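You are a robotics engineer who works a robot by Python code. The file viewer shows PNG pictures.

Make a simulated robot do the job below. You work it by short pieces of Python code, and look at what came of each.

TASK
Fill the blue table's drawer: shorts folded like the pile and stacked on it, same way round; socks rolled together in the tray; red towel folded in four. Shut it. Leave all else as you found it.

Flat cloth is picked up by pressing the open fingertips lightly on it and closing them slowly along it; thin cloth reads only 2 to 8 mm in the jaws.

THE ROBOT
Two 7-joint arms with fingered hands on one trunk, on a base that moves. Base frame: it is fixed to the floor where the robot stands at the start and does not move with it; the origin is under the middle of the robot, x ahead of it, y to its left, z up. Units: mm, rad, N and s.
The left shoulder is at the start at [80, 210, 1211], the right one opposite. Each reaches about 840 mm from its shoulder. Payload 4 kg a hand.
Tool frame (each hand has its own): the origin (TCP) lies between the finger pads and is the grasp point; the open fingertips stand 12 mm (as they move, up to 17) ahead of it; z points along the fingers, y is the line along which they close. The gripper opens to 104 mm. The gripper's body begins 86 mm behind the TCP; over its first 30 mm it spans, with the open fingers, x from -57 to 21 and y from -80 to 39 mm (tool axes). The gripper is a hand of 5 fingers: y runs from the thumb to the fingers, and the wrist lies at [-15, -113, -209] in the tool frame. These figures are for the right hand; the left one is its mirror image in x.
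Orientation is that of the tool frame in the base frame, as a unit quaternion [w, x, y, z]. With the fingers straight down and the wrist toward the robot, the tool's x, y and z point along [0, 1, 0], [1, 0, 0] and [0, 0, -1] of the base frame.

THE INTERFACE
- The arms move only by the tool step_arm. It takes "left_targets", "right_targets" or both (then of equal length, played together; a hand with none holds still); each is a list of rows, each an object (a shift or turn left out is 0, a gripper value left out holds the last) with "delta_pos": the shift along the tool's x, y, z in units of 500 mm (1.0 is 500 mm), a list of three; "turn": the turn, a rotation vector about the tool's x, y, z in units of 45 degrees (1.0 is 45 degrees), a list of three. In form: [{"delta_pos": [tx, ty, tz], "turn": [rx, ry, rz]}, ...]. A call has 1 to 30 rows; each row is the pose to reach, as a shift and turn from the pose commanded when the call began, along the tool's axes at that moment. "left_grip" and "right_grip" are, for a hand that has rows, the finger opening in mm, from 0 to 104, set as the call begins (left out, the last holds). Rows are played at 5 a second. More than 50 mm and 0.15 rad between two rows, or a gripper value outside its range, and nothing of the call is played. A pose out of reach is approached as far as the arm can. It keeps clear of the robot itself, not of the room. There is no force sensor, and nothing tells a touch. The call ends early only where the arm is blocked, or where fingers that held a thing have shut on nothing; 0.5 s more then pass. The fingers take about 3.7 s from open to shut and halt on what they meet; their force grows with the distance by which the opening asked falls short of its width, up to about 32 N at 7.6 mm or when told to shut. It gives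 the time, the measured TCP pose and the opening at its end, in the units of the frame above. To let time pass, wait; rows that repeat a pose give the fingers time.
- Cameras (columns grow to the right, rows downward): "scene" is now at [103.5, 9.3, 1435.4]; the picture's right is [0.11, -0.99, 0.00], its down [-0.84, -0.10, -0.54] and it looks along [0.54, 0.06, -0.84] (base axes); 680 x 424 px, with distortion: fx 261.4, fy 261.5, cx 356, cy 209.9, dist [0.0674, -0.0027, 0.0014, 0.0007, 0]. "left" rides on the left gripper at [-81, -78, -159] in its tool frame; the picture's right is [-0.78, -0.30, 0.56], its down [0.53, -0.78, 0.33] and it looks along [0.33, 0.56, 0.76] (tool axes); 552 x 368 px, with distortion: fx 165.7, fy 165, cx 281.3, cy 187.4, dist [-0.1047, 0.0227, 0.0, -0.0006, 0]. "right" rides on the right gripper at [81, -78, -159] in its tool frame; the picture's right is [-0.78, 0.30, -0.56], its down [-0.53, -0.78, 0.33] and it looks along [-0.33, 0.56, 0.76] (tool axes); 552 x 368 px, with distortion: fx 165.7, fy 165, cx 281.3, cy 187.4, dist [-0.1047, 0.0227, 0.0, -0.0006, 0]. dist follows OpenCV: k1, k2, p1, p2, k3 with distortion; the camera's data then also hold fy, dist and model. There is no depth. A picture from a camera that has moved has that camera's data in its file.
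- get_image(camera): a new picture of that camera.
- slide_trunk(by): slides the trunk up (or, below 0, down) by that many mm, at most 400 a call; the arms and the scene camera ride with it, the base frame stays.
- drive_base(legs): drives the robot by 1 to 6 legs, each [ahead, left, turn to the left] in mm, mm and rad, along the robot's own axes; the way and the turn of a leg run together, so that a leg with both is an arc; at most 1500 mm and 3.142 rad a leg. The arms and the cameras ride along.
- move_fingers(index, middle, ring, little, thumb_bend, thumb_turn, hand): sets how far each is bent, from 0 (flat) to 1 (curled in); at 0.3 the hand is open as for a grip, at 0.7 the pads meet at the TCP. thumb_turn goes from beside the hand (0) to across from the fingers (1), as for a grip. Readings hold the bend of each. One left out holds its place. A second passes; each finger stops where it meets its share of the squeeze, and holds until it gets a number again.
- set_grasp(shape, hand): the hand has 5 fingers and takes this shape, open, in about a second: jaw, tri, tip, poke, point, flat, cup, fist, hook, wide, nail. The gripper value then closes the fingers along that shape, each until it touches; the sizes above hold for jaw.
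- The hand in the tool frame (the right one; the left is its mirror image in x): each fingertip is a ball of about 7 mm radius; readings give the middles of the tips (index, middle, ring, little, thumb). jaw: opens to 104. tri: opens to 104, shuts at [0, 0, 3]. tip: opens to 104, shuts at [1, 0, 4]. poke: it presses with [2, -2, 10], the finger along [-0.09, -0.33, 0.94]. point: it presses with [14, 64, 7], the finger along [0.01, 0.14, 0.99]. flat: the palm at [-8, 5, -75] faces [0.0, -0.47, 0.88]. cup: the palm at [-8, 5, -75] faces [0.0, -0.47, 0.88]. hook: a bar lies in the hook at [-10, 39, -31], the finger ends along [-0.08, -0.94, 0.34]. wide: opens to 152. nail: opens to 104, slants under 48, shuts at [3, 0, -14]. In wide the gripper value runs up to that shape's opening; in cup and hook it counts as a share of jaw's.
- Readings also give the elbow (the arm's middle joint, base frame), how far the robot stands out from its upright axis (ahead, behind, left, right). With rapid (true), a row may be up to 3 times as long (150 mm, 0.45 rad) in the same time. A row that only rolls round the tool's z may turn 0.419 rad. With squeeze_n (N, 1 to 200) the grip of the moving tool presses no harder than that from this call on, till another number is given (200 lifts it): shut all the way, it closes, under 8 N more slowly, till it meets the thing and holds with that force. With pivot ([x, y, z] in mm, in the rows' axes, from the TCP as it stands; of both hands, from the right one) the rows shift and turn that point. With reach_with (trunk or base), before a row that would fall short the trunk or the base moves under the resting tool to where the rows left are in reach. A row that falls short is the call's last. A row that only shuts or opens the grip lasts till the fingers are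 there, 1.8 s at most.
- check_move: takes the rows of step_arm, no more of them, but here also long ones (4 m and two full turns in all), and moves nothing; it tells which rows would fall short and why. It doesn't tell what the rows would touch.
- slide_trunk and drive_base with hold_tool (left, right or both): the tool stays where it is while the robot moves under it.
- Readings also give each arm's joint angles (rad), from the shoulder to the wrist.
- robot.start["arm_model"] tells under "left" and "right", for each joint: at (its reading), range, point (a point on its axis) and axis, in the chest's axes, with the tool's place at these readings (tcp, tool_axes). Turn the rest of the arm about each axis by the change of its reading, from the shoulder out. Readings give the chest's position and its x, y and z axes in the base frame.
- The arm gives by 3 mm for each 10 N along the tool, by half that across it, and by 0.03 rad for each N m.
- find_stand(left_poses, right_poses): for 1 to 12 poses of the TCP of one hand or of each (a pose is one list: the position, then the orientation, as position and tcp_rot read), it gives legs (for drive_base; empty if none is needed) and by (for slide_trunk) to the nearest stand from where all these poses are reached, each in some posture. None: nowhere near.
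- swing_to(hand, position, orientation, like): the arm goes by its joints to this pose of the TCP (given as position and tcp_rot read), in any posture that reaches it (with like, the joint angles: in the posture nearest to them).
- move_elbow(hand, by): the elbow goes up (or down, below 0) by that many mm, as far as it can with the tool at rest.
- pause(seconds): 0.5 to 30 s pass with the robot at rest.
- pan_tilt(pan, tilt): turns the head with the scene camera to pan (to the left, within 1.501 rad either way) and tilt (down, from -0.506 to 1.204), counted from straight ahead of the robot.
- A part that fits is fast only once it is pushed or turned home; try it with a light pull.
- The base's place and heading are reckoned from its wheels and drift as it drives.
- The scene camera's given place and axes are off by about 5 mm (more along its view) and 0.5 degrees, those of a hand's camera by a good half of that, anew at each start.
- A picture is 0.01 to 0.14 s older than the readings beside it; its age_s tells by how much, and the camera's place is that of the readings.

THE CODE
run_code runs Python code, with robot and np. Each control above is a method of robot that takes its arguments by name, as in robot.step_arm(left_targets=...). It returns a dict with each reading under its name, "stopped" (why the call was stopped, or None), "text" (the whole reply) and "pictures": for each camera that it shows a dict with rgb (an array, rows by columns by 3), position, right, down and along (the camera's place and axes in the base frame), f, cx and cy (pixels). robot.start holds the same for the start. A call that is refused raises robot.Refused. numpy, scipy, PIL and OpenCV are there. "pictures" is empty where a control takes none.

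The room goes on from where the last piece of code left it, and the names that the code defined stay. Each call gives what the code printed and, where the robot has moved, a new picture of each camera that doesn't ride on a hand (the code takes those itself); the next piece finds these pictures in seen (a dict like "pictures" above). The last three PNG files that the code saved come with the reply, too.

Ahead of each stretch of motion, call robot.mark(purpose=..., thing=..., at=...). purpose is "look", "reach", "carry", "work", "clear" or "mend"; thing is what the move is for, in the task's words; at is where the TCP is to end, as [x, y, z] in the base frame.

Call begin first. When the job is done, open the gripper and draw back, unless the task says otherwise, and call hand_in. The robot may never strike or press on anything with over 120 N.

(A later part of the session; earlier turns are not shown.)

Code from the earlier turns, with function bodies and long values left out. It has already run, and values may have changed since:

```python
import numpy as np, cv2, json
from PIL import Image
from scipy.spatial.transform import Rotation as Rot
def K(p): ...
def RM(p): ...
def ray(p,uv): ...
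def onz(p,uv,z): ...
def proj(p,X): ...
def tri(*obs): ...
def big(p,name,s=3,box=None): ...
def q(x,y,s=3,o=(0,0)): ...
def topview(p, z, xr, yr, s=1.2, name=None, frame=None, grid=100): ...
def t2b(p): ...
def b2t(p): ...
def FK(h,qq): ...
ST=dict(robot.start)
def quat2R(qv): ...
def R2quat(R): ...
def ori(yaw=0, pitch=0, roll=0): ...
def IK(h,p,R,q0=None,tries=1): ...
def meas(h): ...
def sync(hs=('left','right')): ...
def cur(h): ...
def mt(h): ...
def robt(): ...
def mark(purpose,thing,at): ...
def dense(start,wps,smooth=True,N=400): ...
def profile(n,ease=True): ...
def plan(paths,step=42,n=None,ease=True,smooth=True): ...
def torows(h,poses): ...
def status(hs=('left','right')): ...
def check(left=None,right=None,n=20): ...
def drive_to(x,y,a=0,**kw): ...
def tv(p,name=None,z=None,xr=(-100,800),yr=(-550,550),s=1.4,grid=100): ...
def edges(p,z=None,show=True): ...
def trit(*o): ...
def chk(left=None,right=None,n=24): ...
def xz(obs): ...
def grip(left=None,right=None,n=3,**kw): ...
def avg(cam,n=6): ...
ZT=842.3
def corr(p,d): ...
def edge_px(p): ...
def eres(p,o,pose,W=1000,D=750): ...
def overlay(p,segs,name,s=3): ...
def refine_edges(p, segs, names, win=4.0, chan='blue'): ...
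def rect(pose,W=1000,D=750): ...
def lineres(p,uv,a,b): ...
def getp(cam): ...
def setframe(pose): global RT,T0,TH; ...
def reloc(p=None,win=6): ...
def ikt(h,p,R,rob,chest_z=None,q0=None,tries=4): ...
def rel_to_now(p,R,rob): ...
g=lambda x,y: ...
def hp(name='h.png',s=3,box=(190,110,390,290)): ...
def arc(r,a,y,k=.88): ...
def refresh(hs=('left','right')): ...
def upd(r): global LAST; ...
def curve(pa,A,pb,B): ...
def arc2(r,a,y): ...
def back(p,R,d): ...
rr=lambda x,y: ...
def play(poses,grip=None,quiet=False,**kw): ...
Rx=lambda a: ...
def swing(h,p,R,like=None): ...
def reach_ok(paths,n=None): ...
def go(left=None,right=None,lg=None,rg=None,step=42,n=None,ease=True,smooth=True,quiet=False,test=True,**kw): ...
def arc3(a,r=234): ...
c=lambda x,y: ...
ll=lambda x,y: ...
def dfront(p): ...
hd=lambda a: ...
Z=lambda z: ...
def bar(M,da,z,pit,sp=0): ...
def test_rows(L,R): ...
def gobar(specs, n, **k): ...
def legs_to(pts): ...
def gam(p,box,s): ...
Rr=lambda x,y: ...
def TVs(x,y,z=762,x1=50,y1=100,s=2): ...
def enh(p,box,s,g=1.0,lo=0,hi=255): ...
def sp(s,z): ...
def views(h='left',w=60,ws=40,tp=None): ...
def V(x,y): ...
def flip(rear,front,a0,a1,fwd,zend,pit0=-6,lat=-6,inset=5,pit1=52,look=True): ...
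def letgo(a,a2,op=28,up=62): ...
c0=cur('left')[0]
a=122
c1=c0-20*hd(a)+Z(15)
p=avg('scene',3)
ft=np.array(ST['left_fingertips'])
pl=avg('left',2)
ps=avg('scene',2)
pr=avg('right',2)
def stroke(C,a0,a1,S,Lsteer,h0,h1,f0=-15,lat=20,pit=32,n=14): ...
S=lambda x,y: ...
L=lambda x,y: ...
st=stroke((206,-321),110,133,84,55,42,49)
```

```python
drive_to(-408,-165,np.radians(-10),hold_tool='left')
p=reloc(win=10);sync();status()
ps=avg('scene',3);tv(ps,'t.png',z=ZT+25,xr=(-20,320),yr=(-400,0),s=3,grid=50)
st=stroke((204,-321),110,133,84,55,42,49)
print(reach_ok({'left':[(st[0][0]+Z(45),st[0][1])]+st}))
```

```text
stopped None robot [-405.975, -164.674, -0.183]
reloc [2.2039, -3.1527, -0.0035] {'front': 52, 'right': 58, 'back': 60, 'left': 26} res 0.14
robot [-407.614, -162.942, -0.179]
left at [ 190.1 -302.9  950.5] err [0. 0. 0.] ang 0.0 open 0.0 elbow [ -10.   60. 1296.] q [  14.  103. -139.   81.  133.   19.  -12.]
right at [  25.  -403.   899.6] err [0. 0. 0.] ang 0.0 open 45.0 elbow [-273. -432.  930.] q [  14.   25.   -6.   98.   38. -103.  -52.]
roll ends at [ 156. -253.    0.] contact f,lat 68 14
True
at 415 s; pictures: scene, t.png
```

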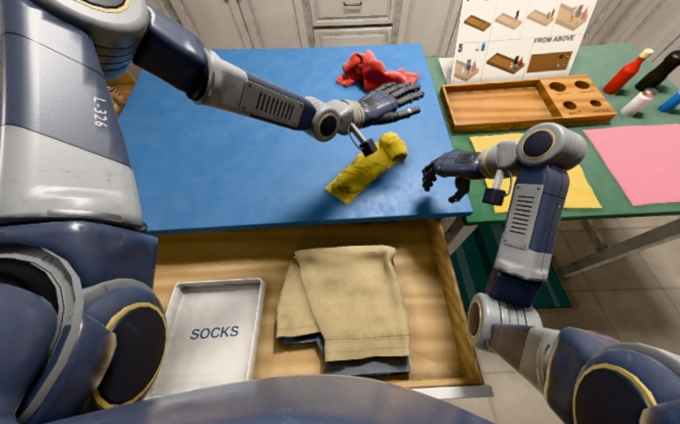

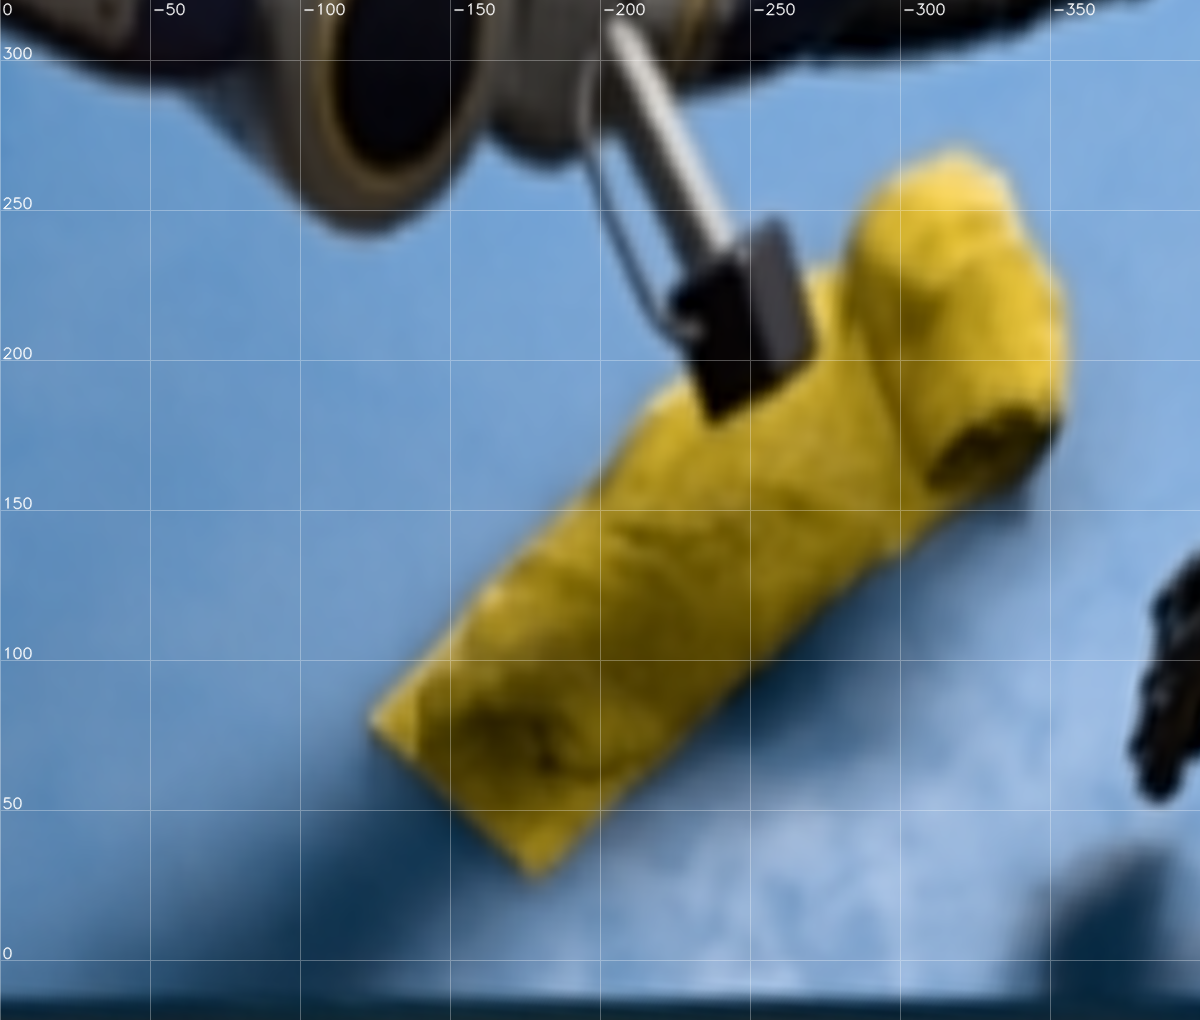

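```python
go(left=[(st[0][0]+Z(45),st[0][1]),st[0]],n=8)
views(tp=(200,-315,865),w=70,ws=45)
play({'left':st[1:8]})
views(tp=(185,-285,865),w=70,ws=45)
```

```text
left at [ 186.5 -339.1  819.9] err [ 0.  -0.3  0. ] ang 0.4 open 0.0 elbow [ -66.   41. 1019.] q [  9.  52. -63.  35. 125. -45. -95.]
left at [ 149.9 -280.2  826.4] err [ 0.1 -0.4 -0.3] ang 0.2 open 0.0 elbow [ -28.  124. 1115.] q [  27.   69. -125.   79.  138.   30.  -53.]
at 420 s; pictures: scene, v0.png, v1.png
```

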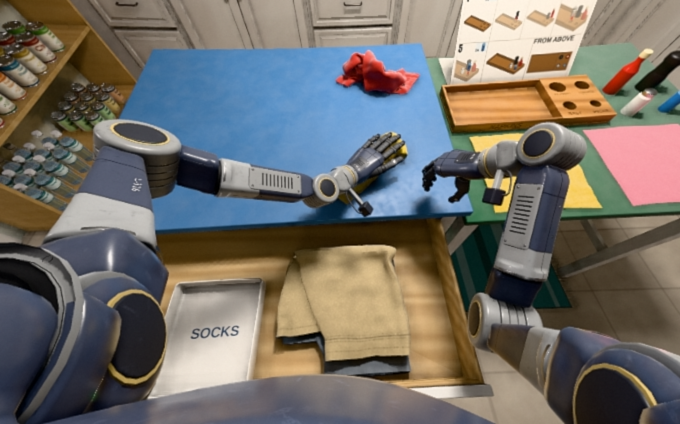

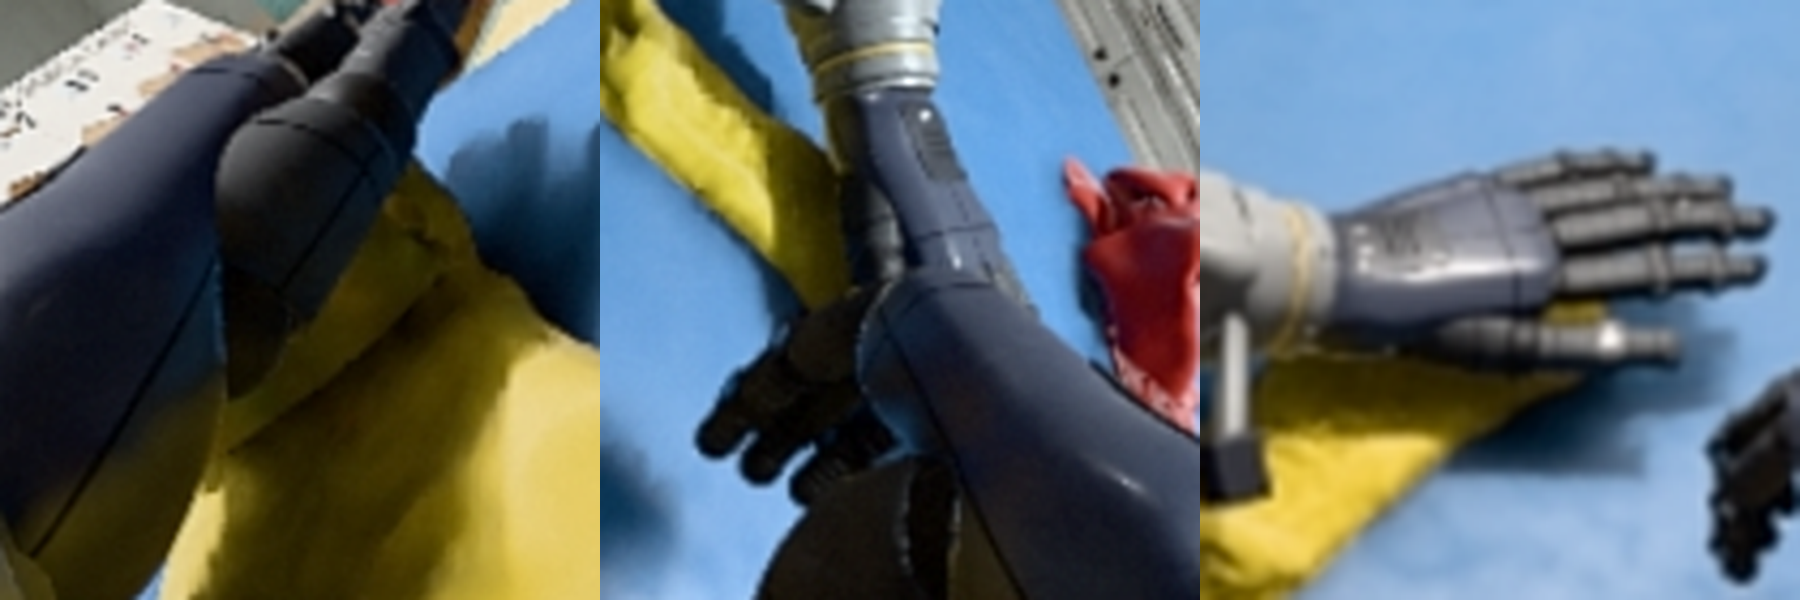

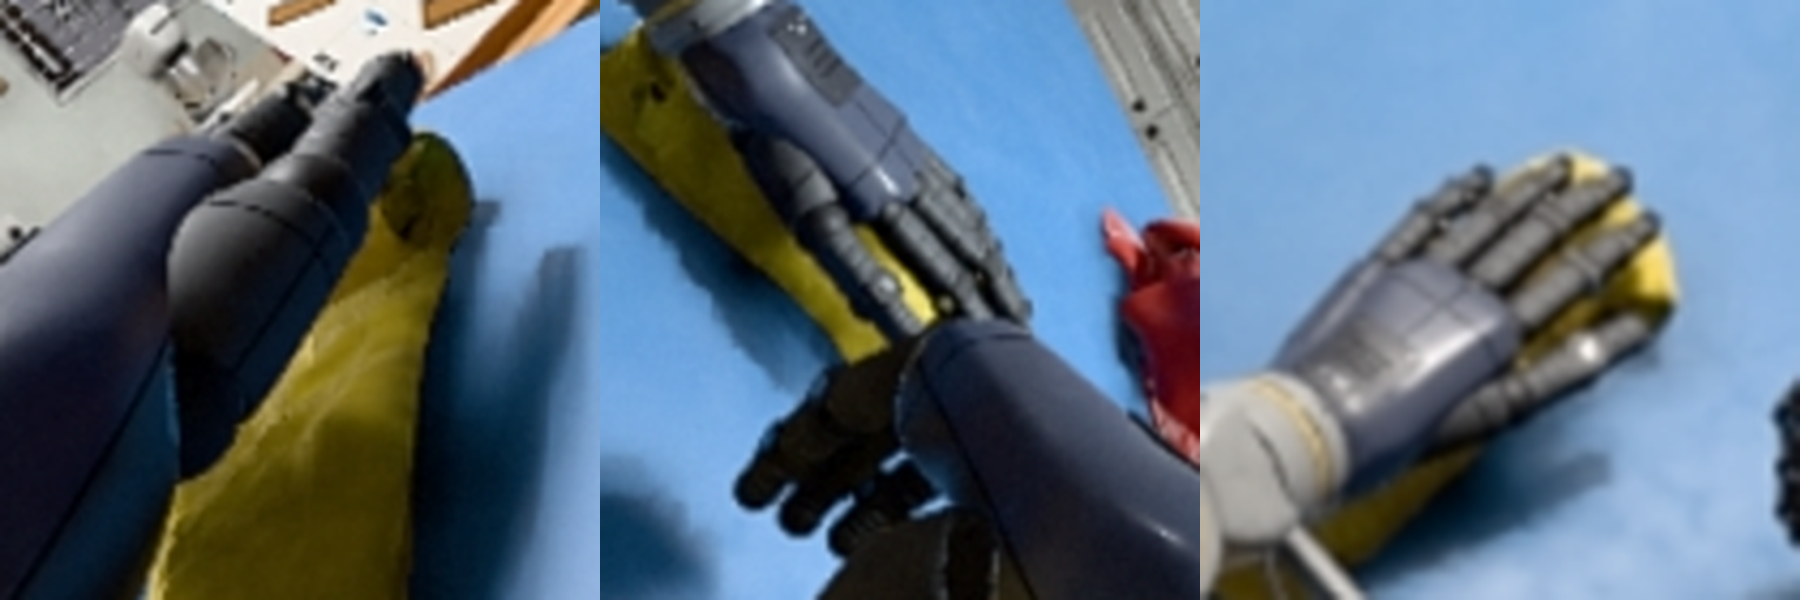

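```python
ps=avg('scene',4);tv(ps,'t.png',z=ZT+25,xr=(-20,320),yr=(-400,0),s=3,grid=50)
pl=avg('left',6)
Image.fromarray(enh(pl,(230,60,360,220),7,.8,5,220)).save('h.png')
print(ST['left_fingertips'])
```

```text
[[-11.2, 96.1, -24.5], [11.7, 106.3, -20.1], [32.5, 98.3, -24.0], [55.0, 76.3, -37.8], [-39.9, 57.2, -47.4]]
at 420 s; pictures: t.png, h.png
```

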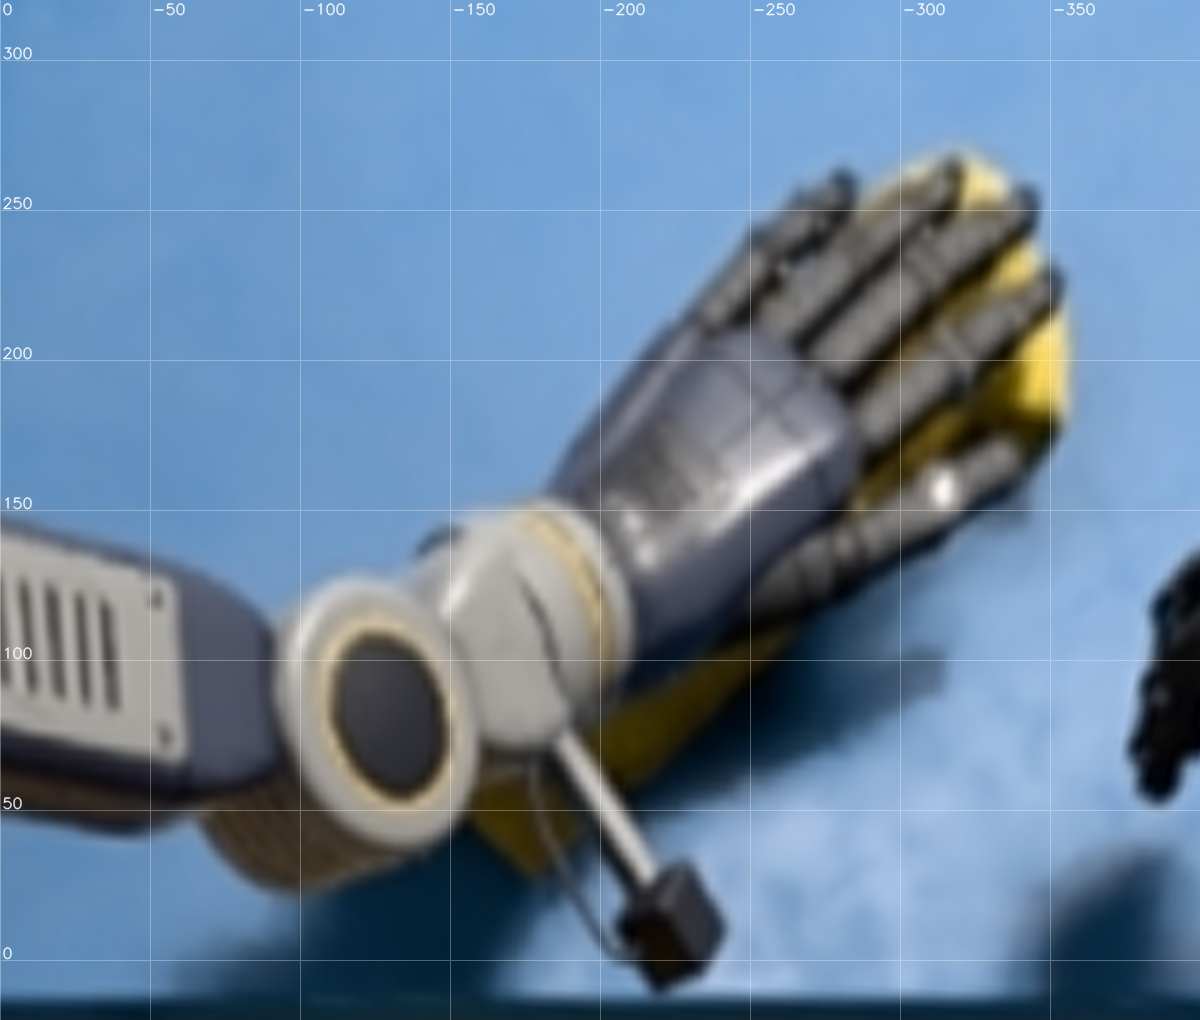

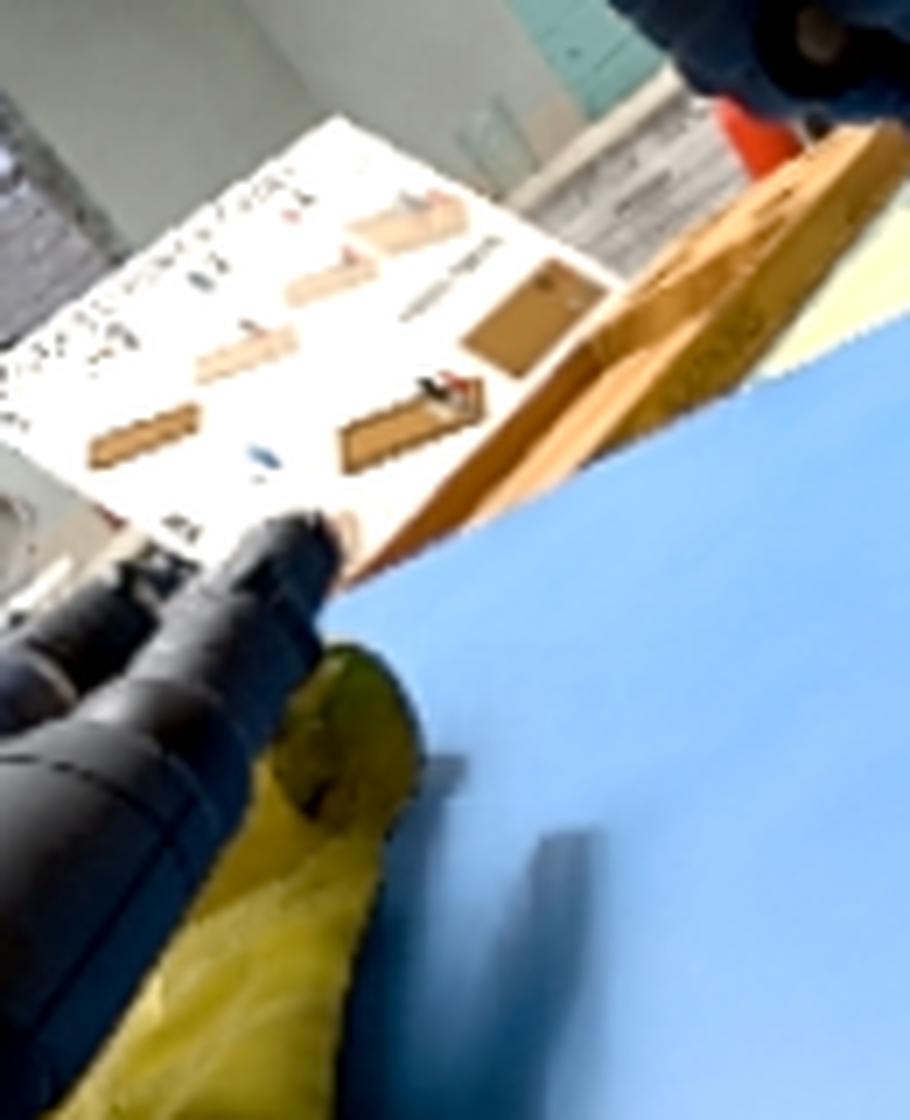

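```python
def onplane(p,uv,P0,nrm):
    a=b2t(onz(p,uv,850));c=b2t(np.array(p['position'],float));d=a-c
    return c+d*((np.array(P0)-c)@nrm)/(d@nrm)
for xy in [(345,645),(400,680),(422,750),(390,810),(330,832),(285,790),(272,730),(300,675)]:
    print(xy,onplane(pl,q(*xy,7,(230,60)),(163,-315,860),hd(18)).round())
```

```text
(345, 645) [ 174. -349.  876.]
(400, 680) [ 176. -355.  862.]
(422, 750) [ 173. -346.  850.]
(390, 810) [ 167. -329.  850.]
(330, 832) [ 163. -314.  858.]
(285, 790) [ 162. -313.  869.]
(272, 730) [ 165. -320.  877.]
(300, 675) [ 169. -334.  879.]
at 420 s; pictures: none, as the robot has not moved
```

```python
def stroke(C,a0,a1,S,Lsteer,h0,h1,f0=0,lat=20,pit=26,n=14):
    C=np.r_[C,0.];a=a0;psi=a0-180-(a1-a0)/2
    T=C-f0*hd(psi)-lat*hd(psi+90);out=[];m=n*10;ds=S/m
    def pose(T,psi,C,h):
        f=(C-T)@hd(psi);un=69.6-0.107*(f+28)
        return (T+Z(842.3+h-un),ori(psi,pit)),f,(C-T)@hd(psi+90)
    out.append(pose(T,psi,C,h0))
    for k in range(1,m+1):
        an=a0+(a1-a0)*min(1,k*ds/Lsteer);da=an-a
        T=C+Rot.from_euler('z',2*da,degrees=True).apply(T-C)+2*ds*hd(a);psi+=2*da;C=C+ds*hd(a);a=an
        if k%10==0: out.append(pose(T,psi,C,h0+(h1-h0)*k/m))
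    print('roll ends at',C.round(),'contact f,lat',round(out[-1][1]),round(out[-1][2]))
    return [o[0] for o in out]
st=stroke((208,-319),110,133,72,55,30,36,n=12)
go(left=[(st[0][0]+Z(30),st[0][1]),st[0]],n=8)
views(tp=(200,-315,865),w=70,ws=45)
play({'left':st[1:7]})
views(tp=(185,-285,865),w=70,ws=45)
ps=avg('scene',2);tv(ps,'t.png',z=ZT+25,xr=(-20,320),yr=(-400,0),s=3,grid=50)
```

```text
roll ends at [ 168. -260.    0.] contact f,lat 71 16
left at [ 188.2 -322.6  805.2] err [ 0.  -0.6 -0.5] ang 0.2 open 0.0 elbow [ -59.   46. 1027.] q [ 10.  54. -68.  35. 121. -45. -89.]
left at [ 151.9 -274.5  811.6] err [ 0.2 -1.4 -0.9] ang 0.3 open 0.0 elbow [  -5.   90. 1169.] q [  19.   79. -135.   76.  135.   25.  -34.]
at 425 s; pictures: scene, v2.png, v0.png, t.png
```

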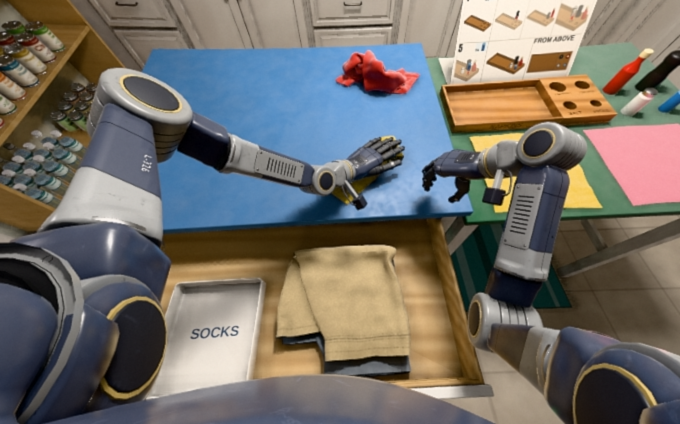

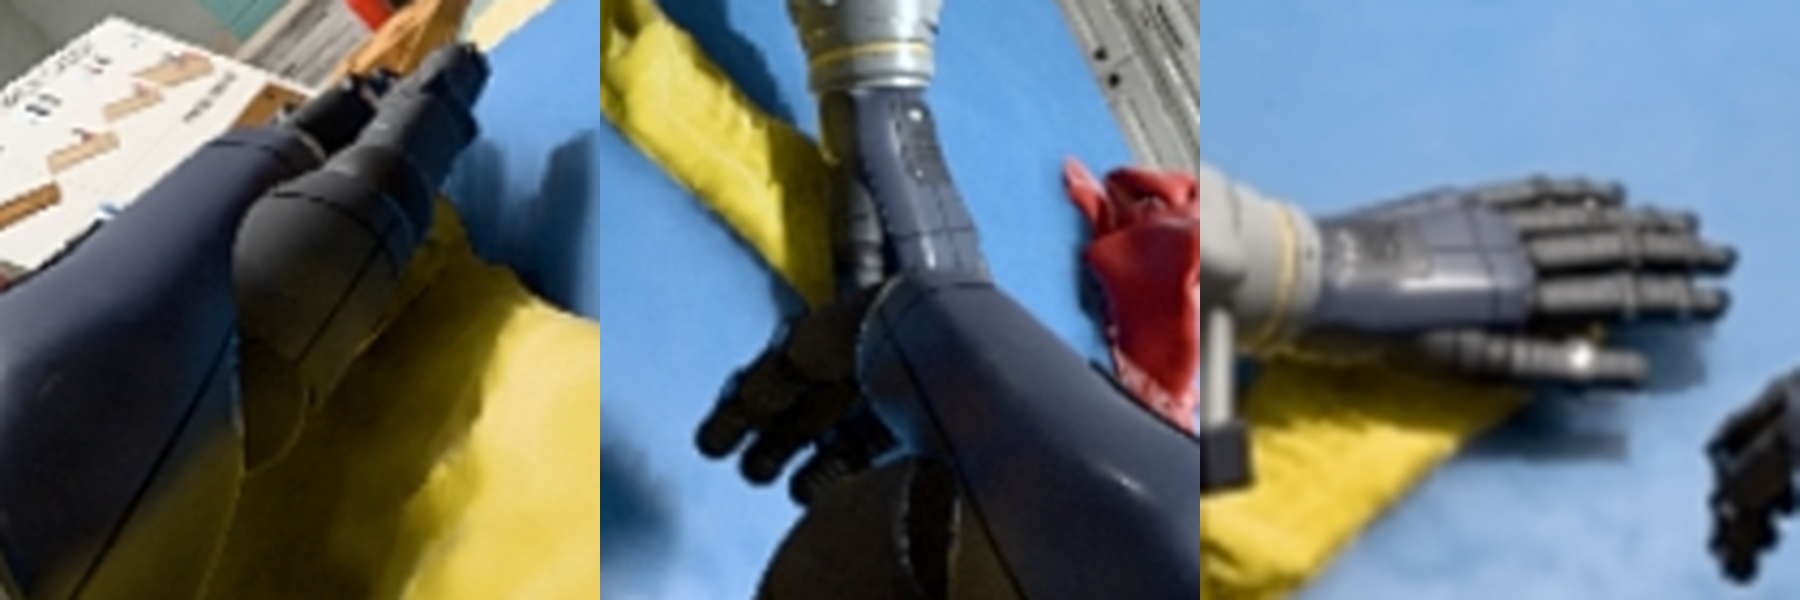

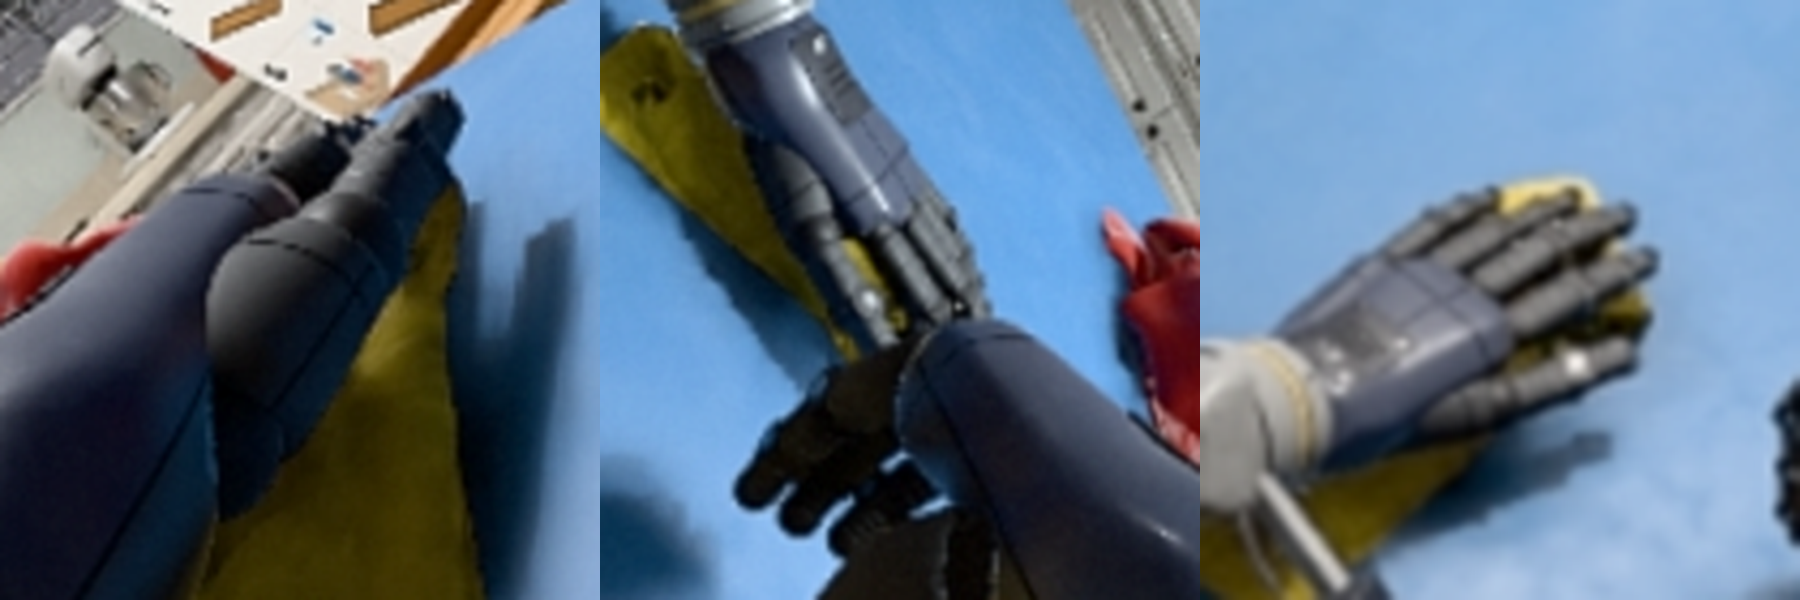

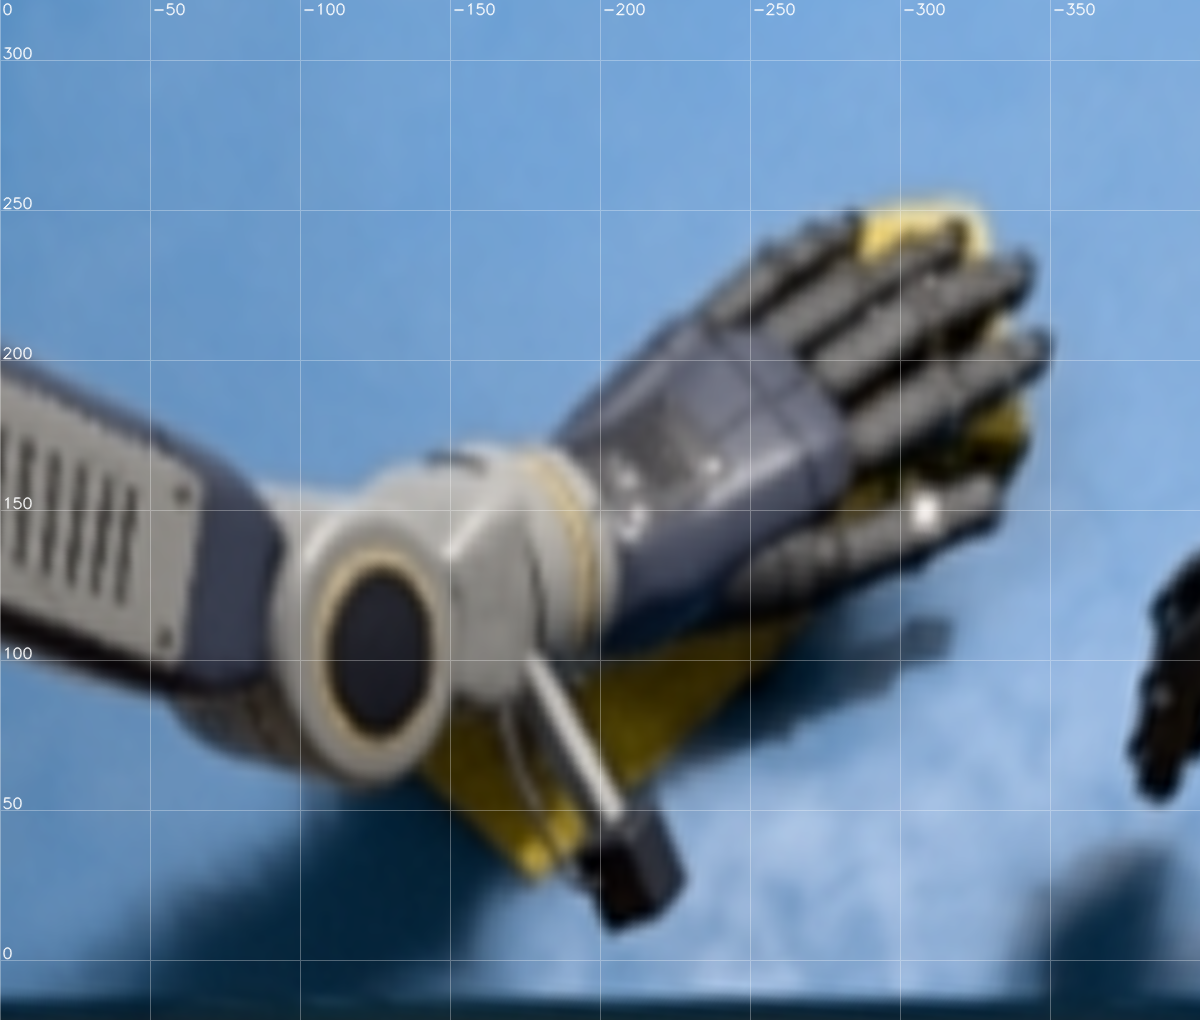

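```python
c0,R0=cur('left')
psi=-81.5+2*23*36/55
go(left=[(c0+12*hd(125)+Z(-8),ori(psi+4,25)),(c0+66*hd(130)+Z(-7),ori(psi+12,24))],n=7)
views(tp=(185,-285,865),w=70,ws=45)
ps=avg('scene',2);tv(ps,'t.png',z=ZT+25,xr=(-20,320),yr=(-400,0),s=3,grid=50)
```

```text
left at [ 109.2 -223.3  804.9] err [-0.1 -0.9 -0.6] ang 0.3 open 0.0 elbow [ -23.  136. 1148.] q [  29.   75. -134.   91.  155.   40.  -58.]
at 427 s; pictures: scene, v1.png, t.png
```

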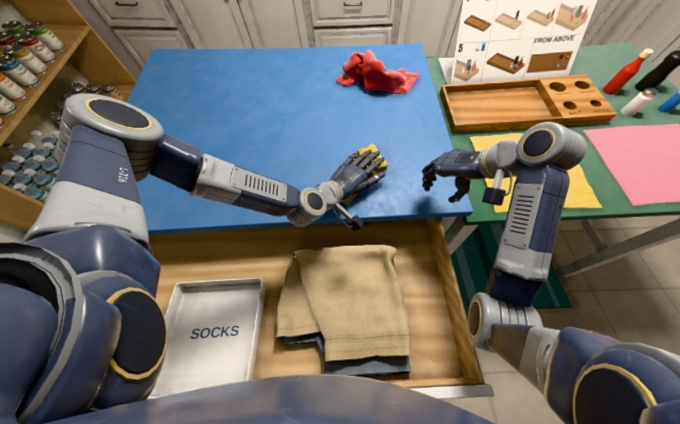

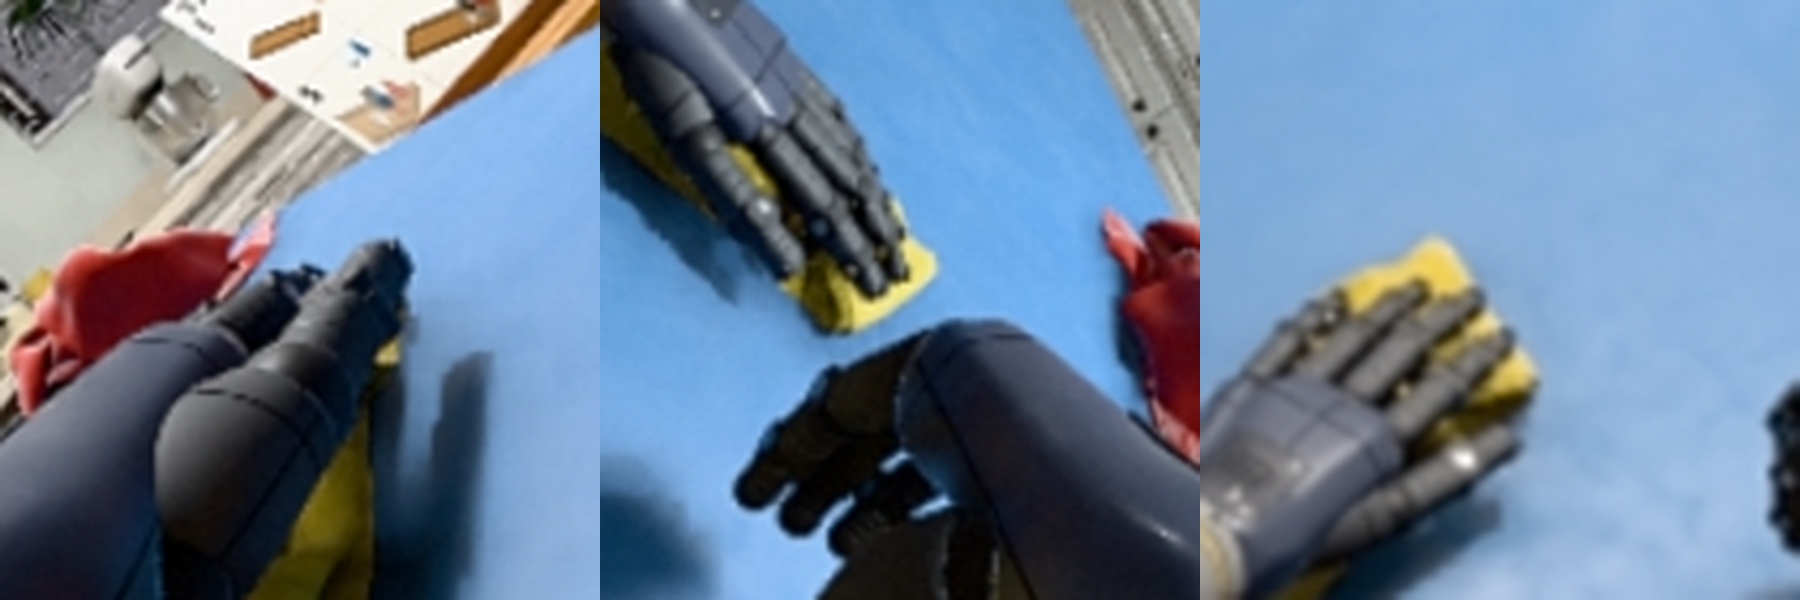

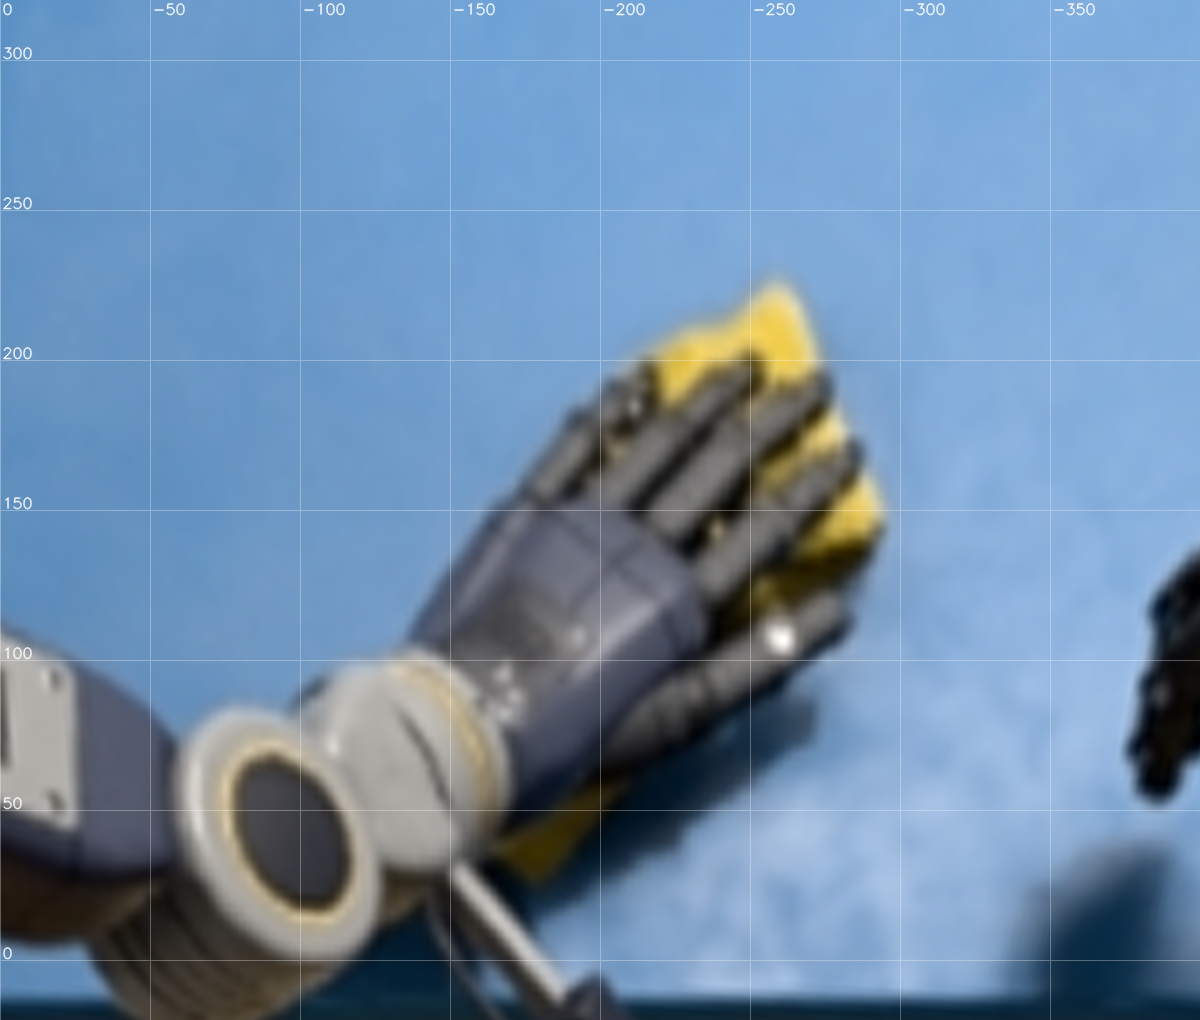

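```python
c0,R0=cur('left')
go(left=[(c0+Z(40),R0),(c0+Z(85)-30*hd(133),ori(-55,26))],n=6)
views(tp=(165,-255,865),w=70,ws=45)
ps=avg('scene',2);tv(ps,'t.png',z=ZT+20,xr=(-20,320),yr=(-400,0),s=3,grid=50)
pl=avg('left',4);big(pl,'l.png',4,(220,100,460,368))
```

```text
left at [ 129.7 -244.9  889.9] err [-0.  -0.4 -0.6] ang 0.2 open 0.0 elbow [ -28.  163. 1202.] q [  34.   86. -126.   93.  149.   17.  -57.]
at 428 s; pictures: scene, v2.png, t.png, l.png
```

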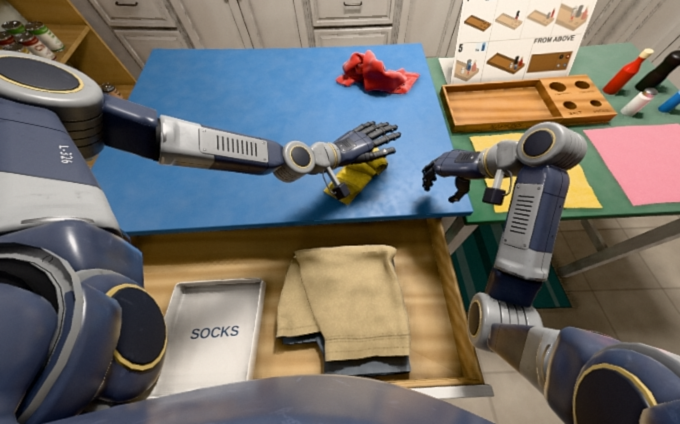

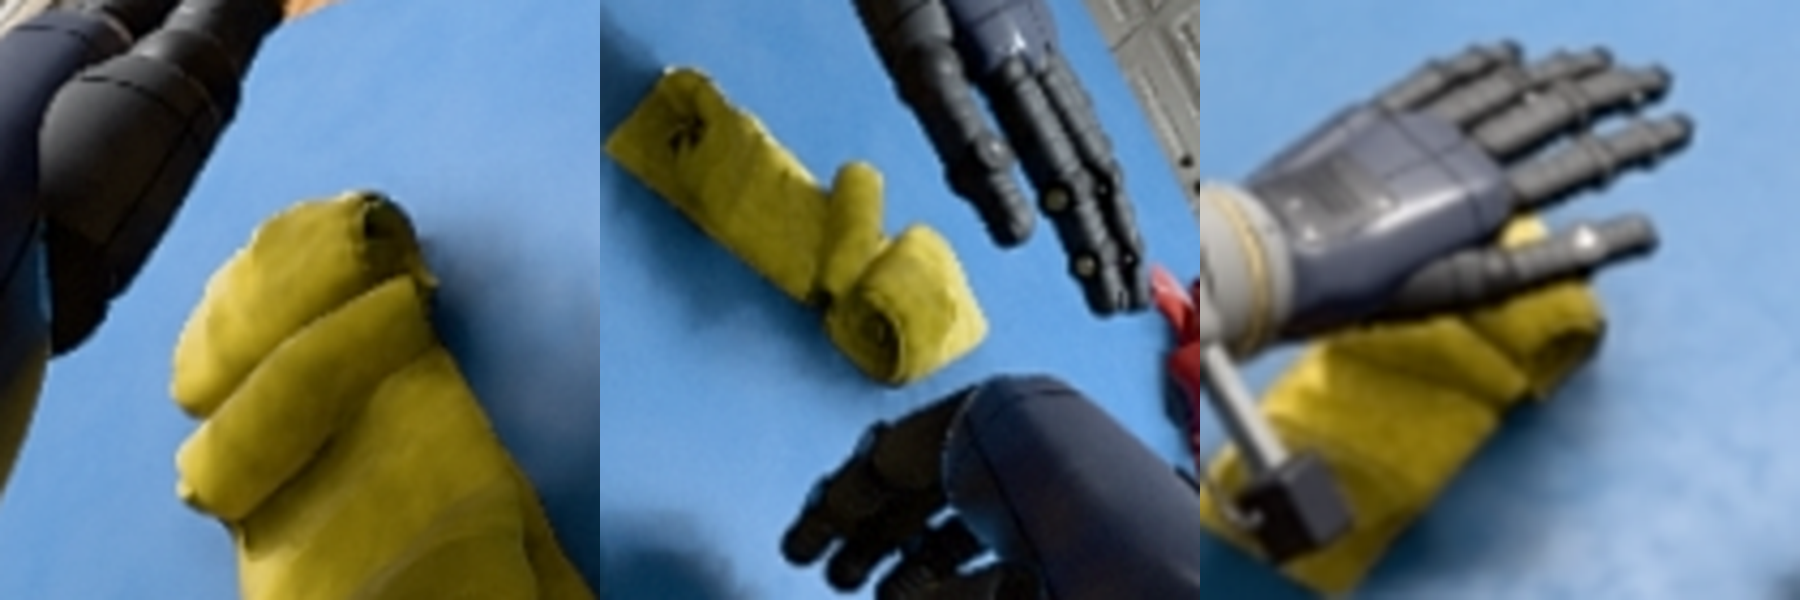

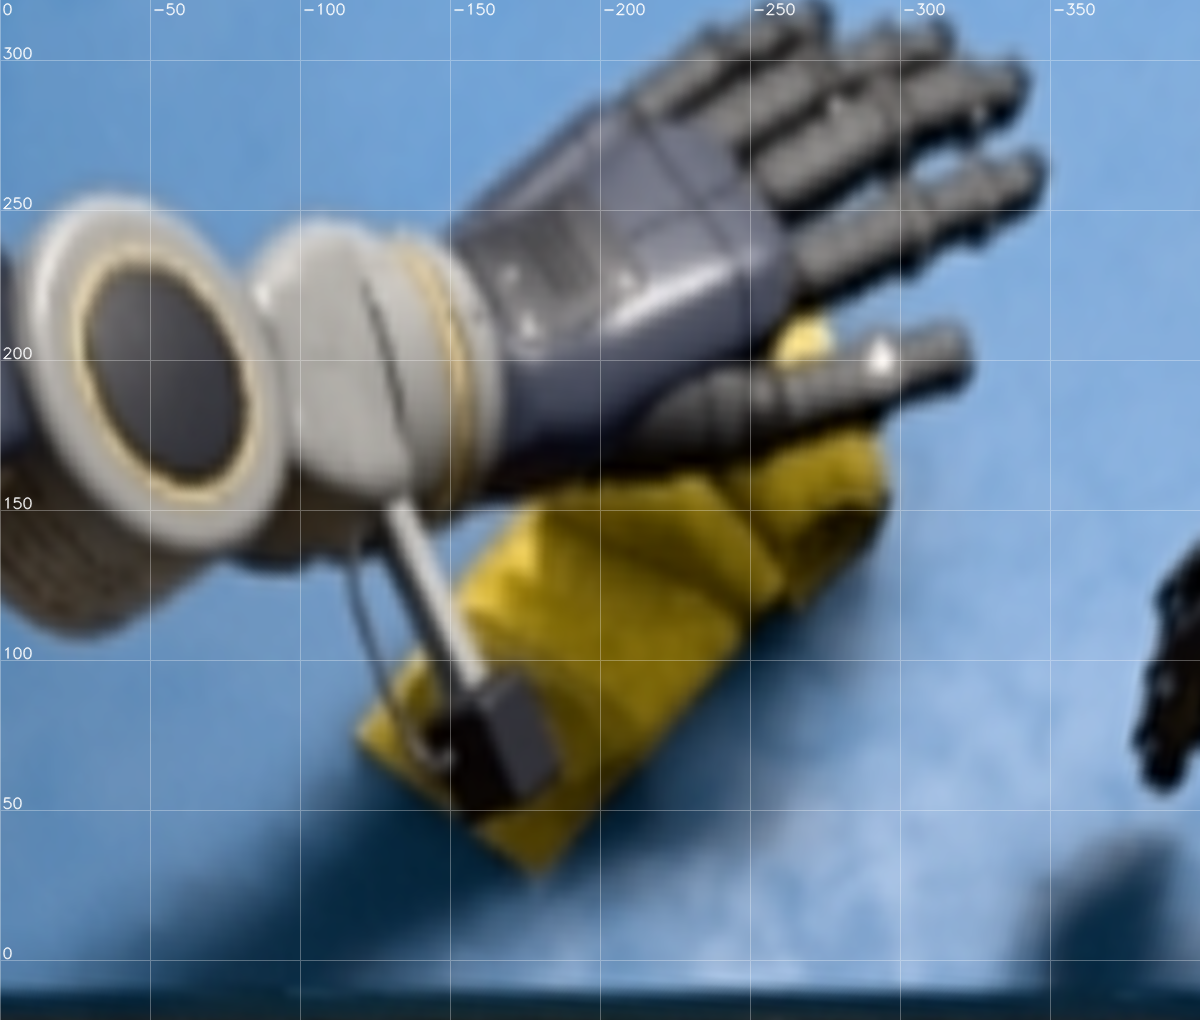

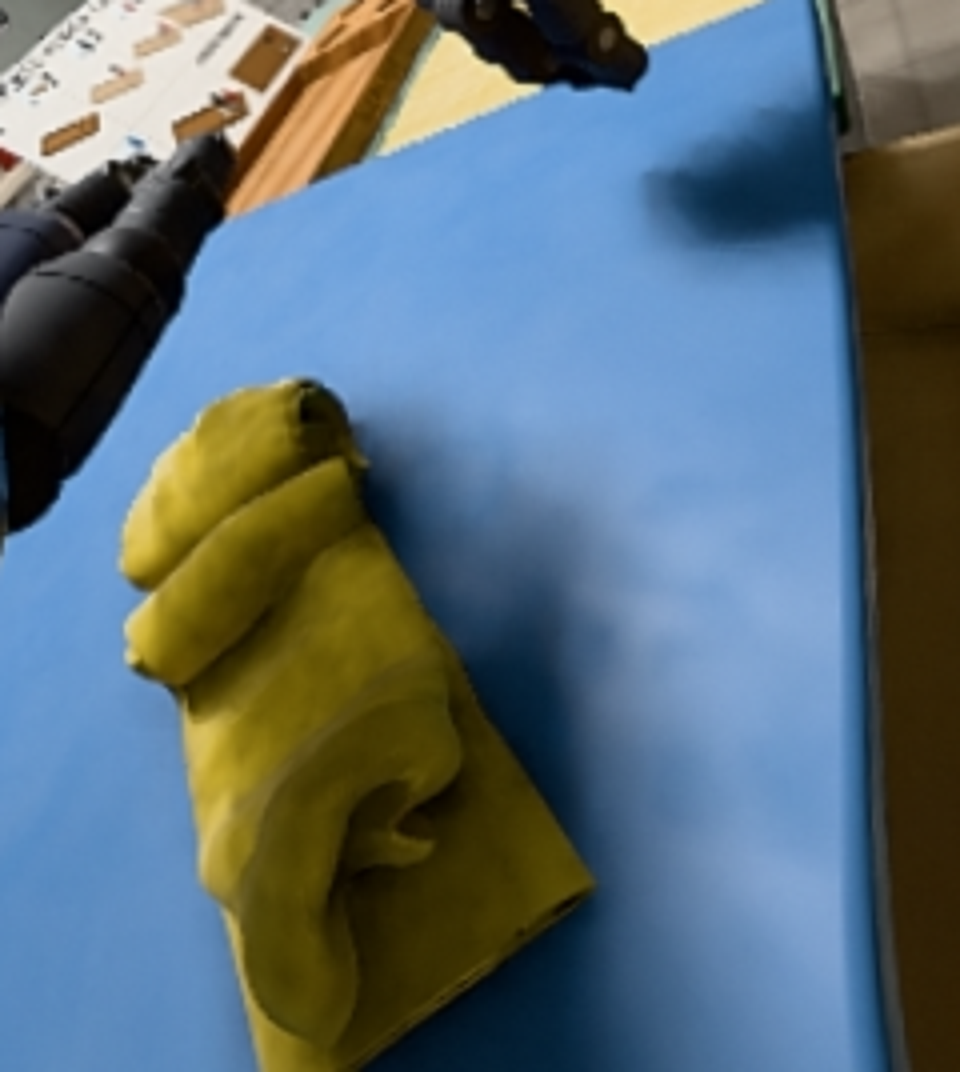

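```python
print('near end centre',trit(V(880,330),V(385,240),V(1565,350)))
print('near end top',trit(V(880,283),V(365,195)))
print('far top',trit(V(915,228),V(205,290)))
print('far rear bottom',b2t(onz(*V(988,330),846)),'near rear',b2t(onz(*V(897,385),846)))
print('pleat far top',trit(V(858,165),V(185,455)),'pleat near',trit(V(825,290),V(412,283),V(1530,385)))
print('cuff',b2t(onz(*V(607,152),845)))
mark('reach','socks',(178,-253,862))
print(reach_ok({'left':[((175,-250,925),ori(-57,-33)),((178,-253,872),ori(-57,-33)),((178,-253,880),ori(-52,10)),((172,-247,875),ori(-47,48))]}))
```

```text
near end centre (array([ 135.9, -276.5,  869.5]), [0.6, 0.7, 0.9])
near end top (array([ 117.9, -270.5,  895.4]), [1.3, 1.3])
far top (array([ 156.1, -235.7,  898.6]), [5.0, 5.0])
far rear bottom [ 255.8 -251.4  846. ] near rear [ 162.5 -290.4  846. ]
pleat far top (array([ 146.7, -193.5,  886.4]), [3.2, 3.2]) pleat near (array([ 113.9, -259. ,  871.5]), [3.5, 1.0, 3.2])
cuff [  38.1 -179.9  845. ]
True
at 428 s; pictures: scene
```

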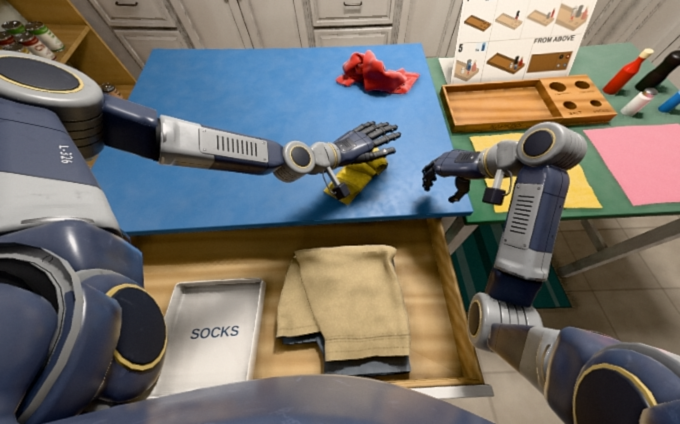

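```python
go(left=[((160,-245,935),ori(-58,0)),((170,-256,925),ori(-60,-33))],n=8)
r=upd(robot.set_grasp(shape='jaw',hand='left'));status(['left'])
views(tp=(170,-255,865),w=70,ws=45)
ps=avg('scene',3);tv(ps,'t.png',z=ZT+25,xr=(-20,320),yr=(-400,0),s=3,grid=50)
```

```text
Traceback (most recent call last):
  File "code152", line 1, in <module>
    go(left=[((160,-245,935),ori(-58,0)),((170,-256,925),ori(-60,-33))],n=8)
    ~~^^^^^^^^^^^^^^^^^^^^^^^^^^^^^^^^^^^^^^^^^^^^^^^^^^^^^^^^^^^^^^^^^^^^^^
  File "code64", line 20, in go
    return play(ps,g,quiet,**kw)
  File "code61", line 11, in play
    r=upd(robot.step_arm(**a))
          ~~~~~~~~~~~~~~^^^^^
Refused: row 2 steps farther than a row can; nothing moved
at 428 s; pictures: scene
```

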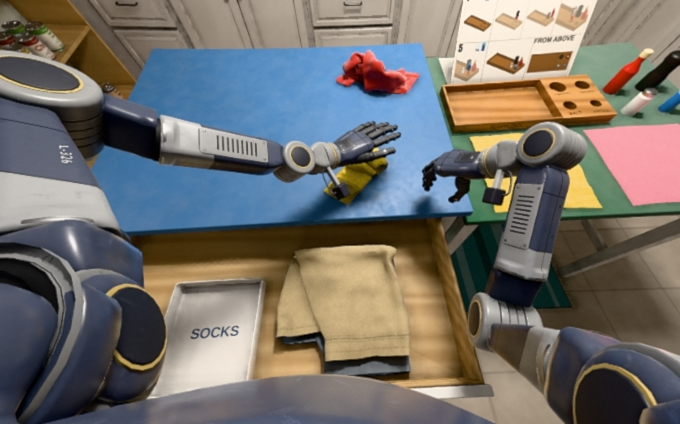

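```python
go(left=[((160,-245,935),ori(-58,0)),((170,-256,925),ori(-60,-33))])
r=upd(robot.set_grasp(shape='jaw',hand='left'));status(['left'])
views(tp=(170,-255,865),w=70,ws=45)
ps=avg('scene',3);tv(ps,'t.png',z=ZT+25,xr=(-20,320),yr=(-400,0),s=3,grid=50)
```

```text
left at [ 170.4 -256.6  924.6] err [ 0.4 -0.6 -0.4] ang 0.3 open 0.0 elbow [  -8.  -52. 1242.] q [  -9.   94. -125.   30.  123.  -73.  -16.]
left at [ 170.2 -256.8  924.4] err [ 0.2 -0.8 -0.6] ang 0.3 open 99.2 elbow [  -8.  -52. 1242.] q [  -9.   94. -125.   30.  123.  -73.  -16.]
at 433 s; pictures: scene, v0.png, t.png
```

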